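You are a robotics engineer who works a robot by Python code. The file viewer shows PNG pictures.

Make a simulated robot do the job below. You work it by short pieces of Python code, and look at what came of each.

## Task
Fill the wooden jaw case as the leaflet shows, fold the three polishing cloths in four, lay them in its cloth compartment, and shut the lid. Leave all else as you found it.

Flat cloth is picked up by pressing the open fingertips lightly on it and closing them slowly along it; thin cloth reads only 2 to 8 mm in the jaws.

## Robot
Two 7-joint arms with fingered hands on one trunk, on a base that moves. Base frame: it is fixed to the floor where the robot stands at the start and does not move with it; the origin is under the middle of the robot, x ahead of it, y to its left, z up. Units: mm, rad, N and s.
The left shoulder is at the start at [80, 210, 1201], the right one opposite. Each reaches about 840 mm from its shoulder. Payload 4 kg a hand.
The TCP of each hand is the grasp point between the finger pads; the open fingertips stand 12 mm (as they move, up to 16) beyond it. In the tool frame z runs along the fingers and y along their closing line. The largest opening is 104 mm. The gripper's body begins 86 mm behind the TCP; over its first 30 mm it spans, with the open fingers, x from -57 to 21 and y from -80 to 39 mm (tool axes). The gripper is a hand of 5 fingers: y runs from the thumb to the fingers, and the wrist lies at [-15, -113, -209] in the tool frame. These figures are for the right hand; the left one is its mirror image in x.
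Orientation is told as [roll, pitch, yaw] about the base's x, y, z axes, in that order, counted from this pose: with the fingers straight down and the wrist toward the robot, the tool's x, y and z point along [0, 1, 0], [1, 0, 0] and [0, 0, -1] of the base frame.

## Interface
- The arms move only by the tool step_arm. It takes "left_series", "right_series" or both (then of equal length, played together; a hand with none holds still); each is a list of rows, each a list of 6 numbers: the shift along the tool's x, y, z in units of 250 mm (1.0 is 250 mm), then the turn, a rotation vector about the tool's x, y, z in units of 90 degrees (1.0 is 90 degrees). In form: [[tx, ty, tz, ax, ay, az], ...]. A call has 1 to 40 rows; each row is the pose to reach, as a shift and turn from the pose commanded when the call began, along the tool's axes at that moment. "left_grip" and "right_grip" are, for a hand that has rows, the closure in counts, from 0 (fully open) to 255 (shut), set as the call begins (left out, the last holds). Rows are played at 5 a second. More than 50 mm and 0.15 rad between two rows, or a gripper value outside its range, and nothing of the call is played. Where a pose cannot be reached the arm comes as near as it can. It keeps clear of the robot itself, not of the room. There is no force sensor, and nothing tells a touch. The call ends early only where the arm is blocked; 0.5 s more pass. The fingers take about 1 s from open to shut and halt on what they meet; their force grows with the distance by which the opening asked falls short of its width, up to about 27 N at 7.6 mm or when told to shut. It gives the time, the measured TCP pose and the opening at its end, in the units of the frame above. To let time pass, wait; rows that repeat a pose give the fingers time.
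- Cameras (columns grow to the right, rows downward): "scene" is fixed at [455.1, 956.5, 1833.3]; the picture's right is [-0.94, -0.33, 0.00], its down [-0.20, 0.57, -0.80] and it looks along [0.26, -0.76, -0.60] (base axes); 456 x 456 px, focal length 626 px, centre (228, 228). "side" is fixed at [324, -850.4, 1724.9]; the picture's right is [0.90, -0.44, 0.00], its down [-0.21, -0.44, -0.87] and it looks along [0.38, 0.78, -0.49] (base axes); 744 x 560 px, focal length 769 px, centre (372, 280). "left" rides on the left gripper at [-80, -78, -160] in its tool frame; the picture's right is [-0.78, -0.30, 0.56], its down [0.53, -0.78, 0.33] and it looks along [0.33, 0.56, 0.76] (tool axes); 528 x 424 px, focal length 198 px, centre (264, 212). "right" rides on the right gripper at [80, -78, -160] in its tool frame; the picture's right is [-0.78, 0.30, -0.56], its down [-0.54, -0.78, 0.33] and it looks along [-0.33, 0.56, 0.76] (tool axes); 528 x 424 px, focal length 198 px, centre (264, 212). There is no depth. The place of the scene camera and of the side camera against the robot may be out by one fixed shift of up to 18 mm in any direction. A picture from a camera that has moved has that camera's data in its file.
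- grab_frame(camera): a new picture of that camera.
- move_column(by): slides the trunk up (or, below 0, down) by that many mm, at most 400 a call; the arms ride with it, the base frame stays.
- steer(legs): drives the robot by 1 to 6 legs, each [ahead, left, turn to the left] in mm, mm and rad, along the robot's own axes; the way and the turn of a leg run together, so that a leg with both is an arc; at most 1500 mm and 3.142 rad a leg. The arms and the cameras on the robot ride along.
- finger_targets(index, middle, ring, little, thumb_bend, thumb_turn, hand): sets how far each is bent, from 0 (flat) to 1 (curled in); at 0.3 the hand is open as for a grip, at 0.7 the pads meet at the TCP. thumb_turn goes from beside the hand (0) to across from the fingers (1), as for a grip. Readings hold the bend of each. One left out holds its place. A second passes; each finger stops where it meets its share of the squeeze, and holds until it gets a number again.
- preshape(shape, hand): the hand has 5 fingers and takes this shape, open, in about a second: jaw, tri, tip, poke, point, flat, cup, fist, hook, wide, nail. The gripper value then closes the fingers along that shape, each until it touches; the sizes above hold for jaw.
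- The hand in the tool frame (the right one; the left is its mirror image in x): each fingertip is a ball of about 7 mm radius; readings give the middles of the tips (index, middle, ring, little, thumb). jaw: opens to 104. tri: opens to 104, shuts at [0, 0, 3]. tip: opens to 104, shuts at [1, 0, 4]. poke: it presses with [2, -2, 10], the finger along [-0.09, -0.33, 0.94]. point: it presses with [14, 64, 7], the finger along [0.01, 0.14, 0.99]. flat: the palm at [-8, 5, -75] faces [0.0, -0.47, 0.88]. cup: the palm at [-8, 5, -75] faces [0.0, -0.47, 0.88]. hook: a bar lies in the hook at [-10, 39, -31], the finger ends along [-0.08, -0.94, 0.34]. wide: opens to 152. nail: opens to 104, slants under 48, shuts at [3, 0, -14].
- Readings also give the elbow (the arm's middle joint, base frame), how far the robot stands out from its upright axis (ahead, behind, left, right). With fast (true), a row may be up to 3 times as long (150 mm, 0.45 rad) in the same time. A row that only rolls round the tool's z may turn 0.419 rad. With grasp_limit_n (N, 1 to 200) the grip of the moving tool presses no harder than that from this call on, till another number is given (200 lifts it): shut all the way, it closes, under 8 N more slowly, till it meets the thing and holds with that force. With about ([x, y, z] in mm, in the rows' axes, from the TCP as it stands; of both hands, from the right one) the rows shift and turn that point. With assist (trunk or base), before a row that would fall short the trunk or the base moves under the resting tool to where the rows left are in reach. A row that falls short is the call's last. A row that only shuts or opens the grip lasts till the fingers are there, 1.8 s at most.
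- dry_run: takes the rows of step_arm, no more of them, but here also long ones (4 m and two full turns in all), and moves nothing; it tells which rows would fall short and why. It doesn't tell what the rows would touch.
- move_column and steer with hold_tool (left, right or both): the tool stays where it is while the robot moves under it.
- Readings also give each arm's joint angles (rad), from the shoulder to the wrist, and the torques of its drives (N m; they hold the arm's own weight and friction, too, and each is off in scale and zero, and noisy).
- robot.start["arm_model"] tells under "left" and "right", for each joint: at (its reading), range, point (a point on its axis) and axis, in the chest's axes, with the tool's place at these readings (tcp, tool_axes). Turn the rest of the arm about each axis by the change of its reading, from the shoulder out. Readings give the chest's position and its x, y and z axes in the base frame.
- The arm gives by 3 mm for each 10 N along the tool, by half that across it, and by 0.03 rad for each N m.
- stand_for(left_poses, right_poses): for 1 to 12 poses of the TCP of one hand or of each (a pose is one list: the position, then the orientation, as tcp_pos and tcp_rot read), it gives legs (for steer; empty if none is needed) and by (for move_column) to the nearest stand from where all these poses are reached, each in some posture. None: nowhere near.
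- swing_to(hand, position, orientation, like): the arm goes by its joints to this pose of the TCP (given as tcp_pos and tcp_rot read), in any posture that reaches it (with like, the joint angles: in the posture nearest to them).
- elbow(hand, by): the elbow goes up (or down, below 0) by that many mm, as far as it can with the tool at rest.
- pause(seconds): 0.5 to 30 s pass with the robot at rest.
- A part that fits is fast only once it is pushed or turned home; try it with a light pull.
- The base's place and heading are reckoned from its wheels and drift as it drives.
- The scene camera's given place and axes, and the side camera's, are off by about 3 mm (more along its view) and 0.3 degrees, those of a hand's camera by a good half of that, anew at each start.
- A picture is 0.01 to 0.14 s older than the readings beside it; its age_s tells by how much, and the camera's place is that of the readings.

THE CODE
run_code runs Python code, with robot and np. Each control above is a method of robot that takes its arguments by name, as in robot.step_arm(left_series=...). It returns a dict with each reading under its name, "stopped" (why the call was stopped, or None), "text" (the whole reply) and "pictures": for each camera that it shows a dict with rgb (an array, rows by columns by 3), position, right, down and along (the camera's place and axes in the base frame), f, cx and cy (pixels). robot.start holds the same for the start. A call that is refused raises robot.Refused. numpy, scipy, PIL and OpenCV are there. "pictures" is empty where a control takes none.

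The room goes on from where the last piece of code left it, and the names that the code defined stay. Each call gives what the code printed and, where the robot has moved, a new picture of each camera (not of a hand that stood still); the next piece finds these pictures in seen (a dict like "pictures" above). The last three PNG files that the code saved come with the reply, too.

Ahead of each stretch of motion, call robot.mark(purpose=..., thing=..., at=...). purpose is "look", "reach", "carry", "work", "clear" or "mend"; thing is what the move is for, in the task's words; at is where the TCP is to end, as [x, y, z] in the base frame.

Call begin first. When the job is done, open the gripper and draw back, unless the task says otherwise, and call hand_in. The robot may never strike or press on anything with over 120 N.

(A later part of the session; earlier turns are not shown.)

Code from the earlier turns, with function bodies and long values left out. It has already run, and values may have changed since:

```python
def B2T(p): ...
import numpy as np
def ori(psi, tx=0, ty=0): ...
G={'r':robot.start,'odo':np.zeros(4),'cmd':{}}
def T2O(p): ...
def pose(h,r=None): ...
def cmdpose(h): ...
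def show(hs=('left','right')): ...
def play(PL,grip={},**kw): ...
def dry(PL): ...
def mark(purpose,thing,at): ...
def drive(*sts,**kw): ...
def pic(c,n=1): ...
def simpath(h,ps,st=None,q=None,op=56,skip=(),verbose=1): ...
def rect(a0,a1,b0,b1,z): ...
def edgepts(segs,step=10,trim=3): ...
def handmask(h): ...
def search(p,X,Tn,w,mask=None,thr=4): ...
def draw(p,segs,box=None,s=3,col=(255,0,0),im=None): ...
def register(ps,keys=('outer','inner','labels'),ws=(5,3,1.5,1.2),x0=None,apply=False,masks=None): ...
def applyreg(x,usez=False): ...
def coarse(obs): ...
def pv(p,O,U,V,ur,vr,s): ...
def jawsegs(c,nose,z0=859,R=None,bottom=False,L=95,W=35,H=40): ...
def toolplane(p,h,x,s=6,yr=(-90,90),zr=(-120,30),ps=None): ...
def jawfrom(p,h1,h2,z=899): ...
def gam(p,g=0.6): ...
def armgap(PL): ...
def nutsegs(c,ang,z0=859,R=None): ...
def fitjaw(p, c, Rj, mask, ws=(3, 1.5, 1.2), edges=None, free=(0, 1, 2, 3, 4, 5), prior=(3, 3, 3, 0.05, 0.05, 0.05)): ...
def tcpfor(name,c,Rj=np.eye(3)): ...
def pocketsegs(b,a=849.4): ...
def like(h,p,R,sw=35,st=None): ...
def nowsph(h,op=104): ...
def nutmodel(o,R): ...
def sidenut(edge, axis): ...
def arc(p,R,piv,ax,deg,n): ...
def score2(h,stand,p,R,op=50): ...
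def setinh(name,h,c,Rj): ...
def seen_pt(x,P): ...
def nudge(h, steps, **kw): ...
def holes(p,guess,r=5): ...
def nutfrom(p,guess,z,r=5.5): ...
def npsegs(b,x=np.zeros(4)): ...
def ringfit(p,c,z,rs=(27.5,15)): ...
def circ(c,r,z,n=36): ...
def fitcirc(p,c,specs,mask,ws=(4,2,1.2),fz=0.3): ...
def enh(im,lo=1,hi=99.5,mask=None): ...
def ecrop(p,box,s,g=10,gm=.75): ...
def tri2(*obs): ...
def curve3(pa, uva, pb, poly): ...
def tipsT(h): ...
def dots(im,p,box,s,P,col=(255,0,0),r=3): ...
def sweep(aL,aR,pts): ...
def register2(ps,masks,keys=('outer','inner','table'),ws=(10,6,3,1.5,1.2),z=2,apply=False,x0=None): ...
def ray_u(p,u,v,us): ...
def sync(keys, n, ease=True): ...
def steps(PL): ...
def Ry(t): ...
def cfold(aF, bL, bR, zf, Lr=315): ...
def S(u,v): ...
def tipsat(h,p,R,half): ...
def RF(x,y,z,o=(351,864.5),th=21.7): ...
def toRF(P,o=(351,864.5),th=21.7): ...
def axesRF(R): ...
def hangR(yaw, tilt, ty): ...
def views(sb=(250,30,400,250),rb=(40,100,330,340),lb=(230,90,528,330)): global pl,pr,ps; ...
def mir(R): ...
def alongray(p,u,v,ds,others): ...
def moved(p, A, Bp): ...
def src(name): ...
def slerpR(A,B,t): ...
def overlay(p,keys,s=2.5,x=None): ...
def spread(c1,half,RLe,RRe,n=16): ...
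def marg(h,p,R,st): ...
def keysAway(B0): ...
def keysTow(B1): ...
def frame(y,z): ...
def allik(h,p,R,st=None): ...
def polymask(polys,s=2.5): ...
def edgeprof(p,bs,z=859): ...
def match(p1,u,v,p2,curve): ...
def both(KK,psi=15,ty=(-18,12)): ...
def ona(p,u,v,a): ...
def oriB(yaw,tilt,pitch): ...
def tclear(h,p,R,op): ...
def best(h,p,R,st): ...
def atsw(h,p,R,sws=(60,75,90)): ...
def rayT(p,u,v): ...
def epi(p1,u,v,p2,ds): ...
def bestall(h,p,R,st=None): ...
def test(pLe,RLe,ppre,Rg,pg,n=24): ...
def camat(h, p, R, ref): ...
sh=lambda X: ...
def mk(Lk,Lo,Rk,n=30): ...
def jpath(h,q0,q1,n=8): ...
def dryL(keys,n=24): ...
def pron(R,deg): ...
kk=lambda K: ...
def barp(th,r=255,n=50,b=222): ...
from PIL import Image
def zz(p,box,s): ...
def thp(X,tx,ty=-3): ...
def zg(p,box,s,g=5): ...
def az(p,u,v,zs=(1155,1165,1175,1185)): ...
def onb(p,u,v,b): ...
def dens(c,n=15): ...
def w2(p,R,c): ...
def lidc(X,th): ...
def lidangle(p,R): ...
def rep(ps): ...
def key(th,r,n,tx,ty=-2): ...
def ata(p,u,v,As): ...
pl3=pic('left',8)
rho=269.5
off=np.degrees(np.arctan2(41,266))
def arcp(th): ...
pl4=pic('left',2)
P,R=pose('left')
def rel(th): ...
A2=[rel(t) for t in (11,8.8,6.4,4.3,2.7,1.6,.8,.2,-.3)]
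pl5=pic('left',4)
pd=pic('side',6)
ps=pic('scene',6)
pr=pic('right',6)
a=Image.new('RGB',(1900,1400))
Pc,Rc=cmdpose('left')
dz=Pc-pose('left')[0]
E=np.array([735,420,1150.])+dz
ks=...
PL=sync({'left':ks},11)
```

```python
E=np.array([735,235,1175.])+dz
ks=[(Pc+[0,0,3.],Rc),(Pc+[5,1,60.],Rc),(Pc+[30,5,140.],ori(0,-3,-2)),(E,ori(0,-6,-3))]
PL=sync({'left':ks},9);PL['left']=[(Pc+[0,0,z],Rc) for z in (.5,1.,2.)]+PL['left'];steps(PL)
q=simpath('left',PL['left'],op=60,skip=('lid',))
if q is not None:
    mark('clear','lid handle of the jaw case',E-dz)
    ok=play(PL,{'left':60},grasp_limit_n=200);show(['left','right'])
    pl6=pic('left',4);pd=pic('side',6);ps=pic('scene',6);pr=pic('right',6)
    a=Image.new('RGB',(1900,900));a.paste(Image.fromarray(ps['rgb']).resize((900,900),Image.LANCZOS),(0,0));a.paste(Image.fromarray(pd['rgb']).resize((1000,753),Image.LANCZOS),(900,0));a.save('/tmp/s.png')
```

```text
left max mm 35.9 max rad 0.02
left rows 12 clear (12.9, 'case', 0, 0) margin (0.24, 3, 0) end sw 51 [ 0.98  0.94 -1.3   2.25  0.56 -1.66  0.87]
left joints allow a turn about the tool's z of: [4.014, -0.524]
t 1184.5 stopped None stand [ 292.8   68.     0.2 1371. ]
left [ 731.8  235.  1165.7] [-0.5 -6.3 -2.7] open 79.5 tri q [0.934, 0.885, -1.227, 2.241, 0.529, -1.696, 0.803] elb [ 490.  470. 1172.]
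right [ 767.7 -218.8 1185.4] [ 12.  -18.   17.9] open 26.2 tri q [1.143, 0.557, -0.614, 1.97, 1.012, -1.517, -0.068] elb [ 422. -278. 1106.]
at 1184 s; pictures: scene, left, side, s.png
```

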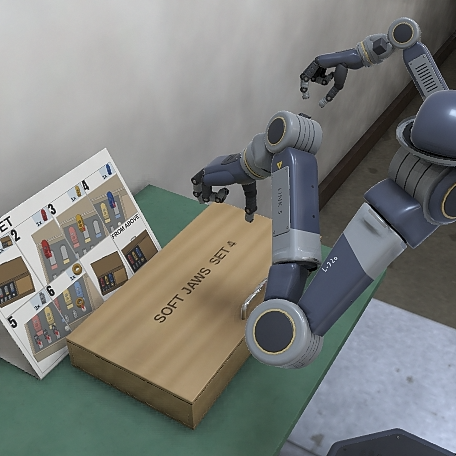

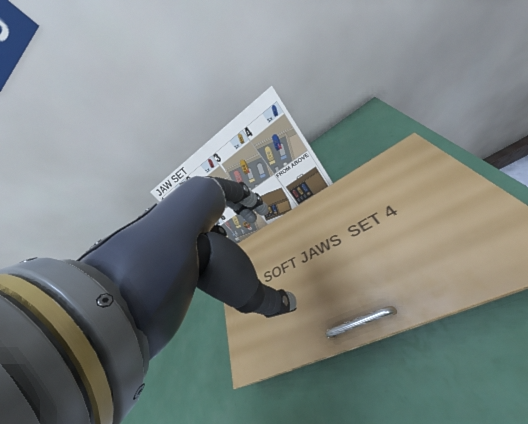

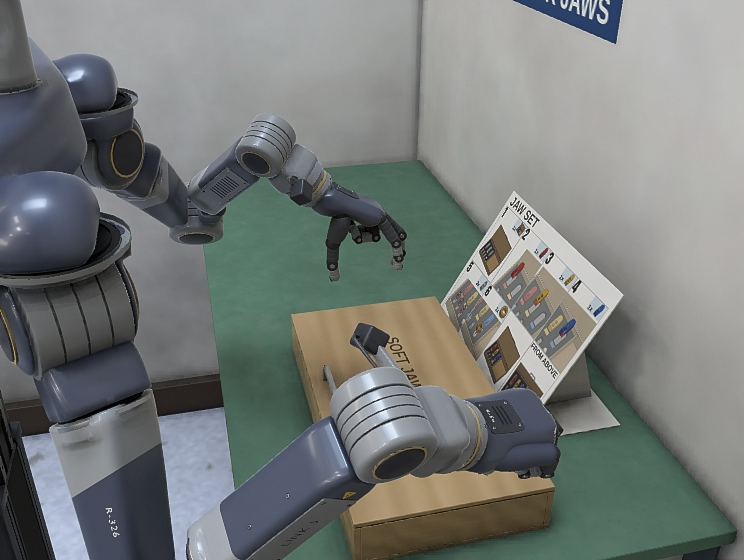

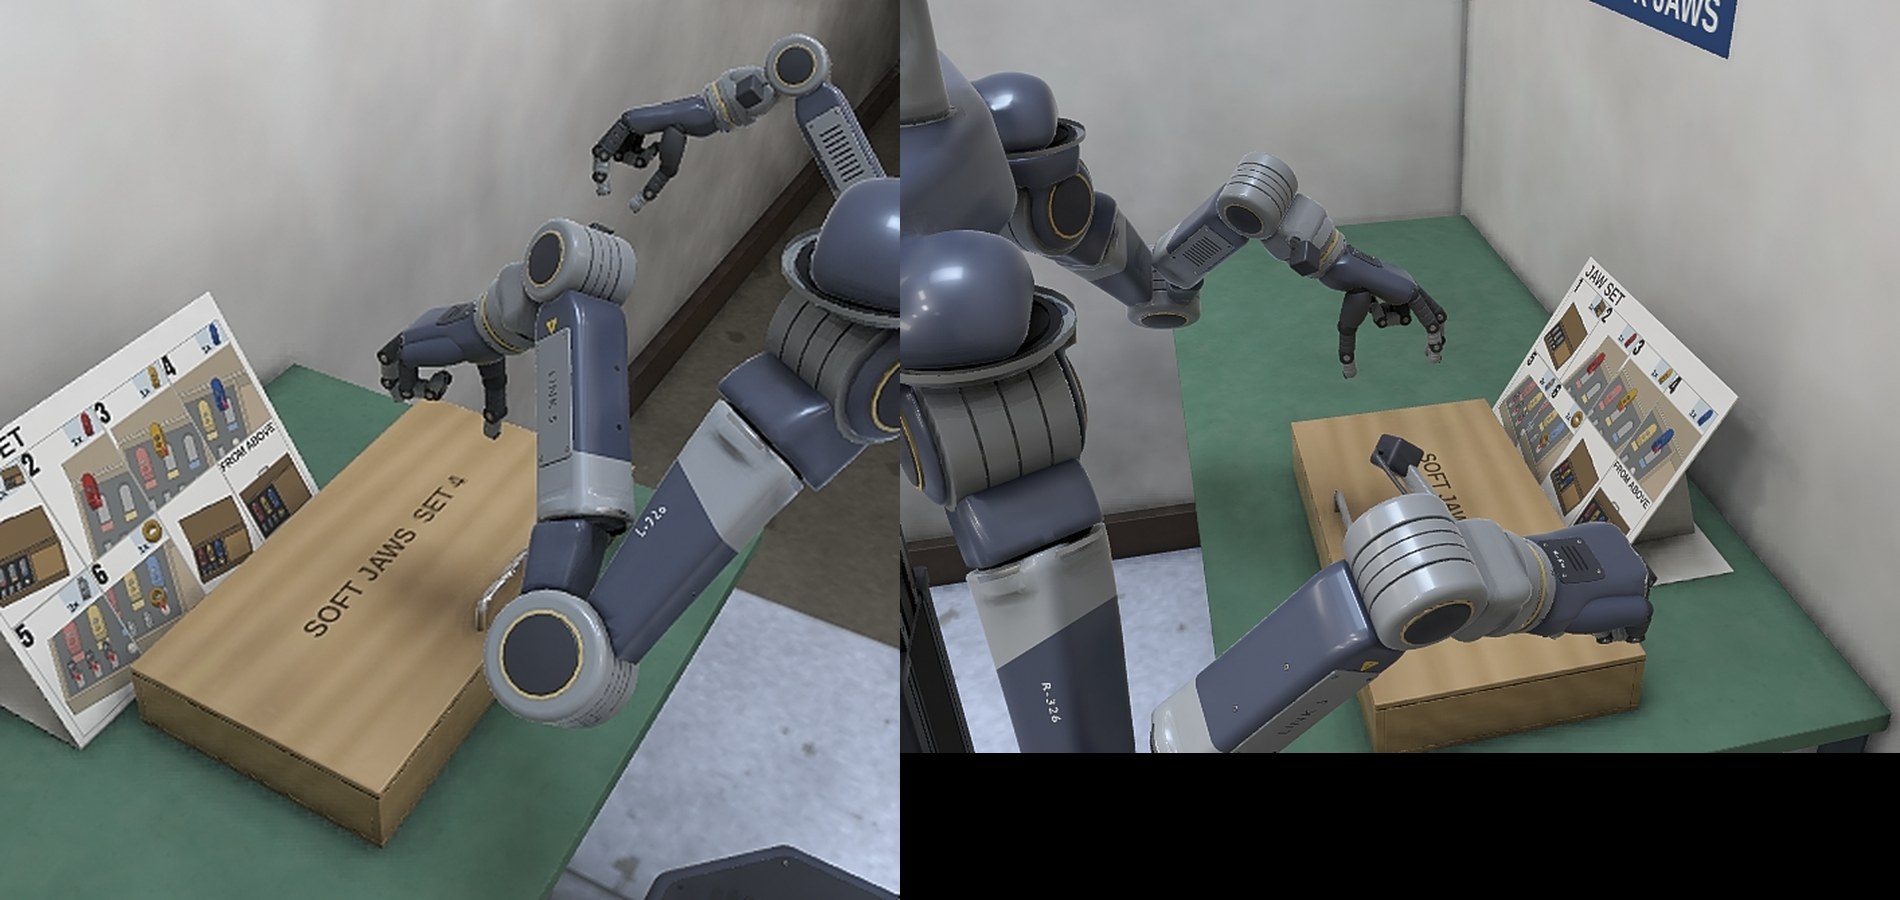

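```python
s0=robot.start['pictures']
a=Image.new('RGB',(1900,1500))
a.paste(Image.fromarray(s0['scene']['rgb']).resize((684,684),Image.LANCZOS),(0,0));a.paste(Image.fromarray(ps['rgb']).resize((684,684),Image.LANCZOS),(0,700))
a.paste(Image.fromarray(s0['side']['rgb']),(700,0));a.paste(Image.fromarray(pd['rgb']),(700,570))
a.paste(zz(pl3,(240,260,528,424),2),(700,1150));a.paste(zz(ps,(85,220,175,310),5),(1450,0));a.paste(zz(pd,(475,330,565,420),5),(1450,460))
a.save('/tmp/s.png')
```

```text
at 1184 s; pictures: s.png
```

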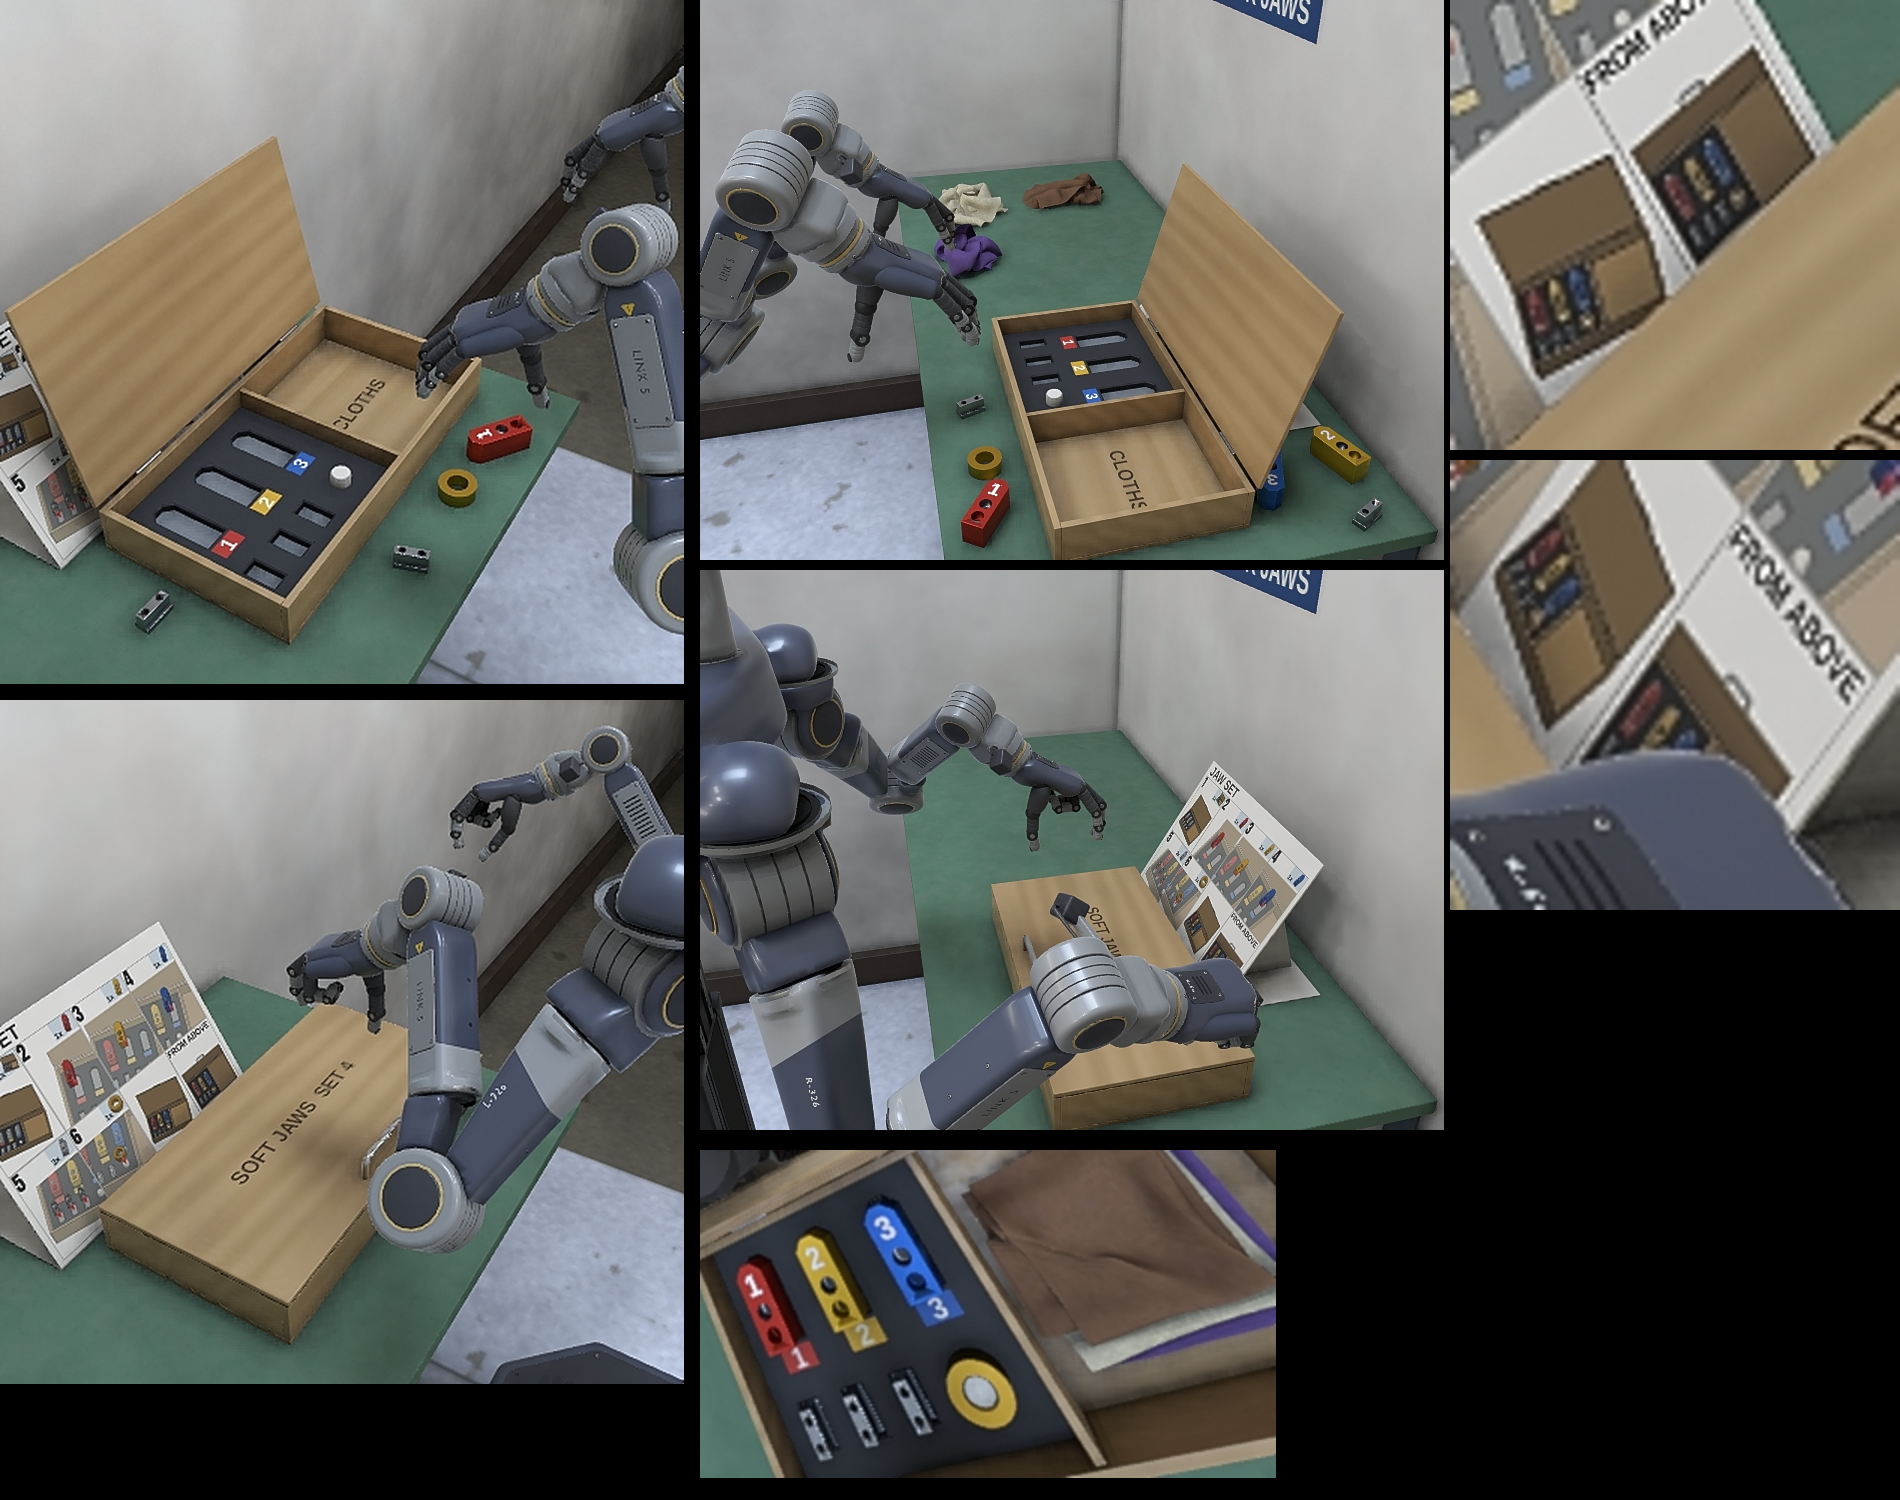

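Request:
hand_in()

```text
Handed in.
```

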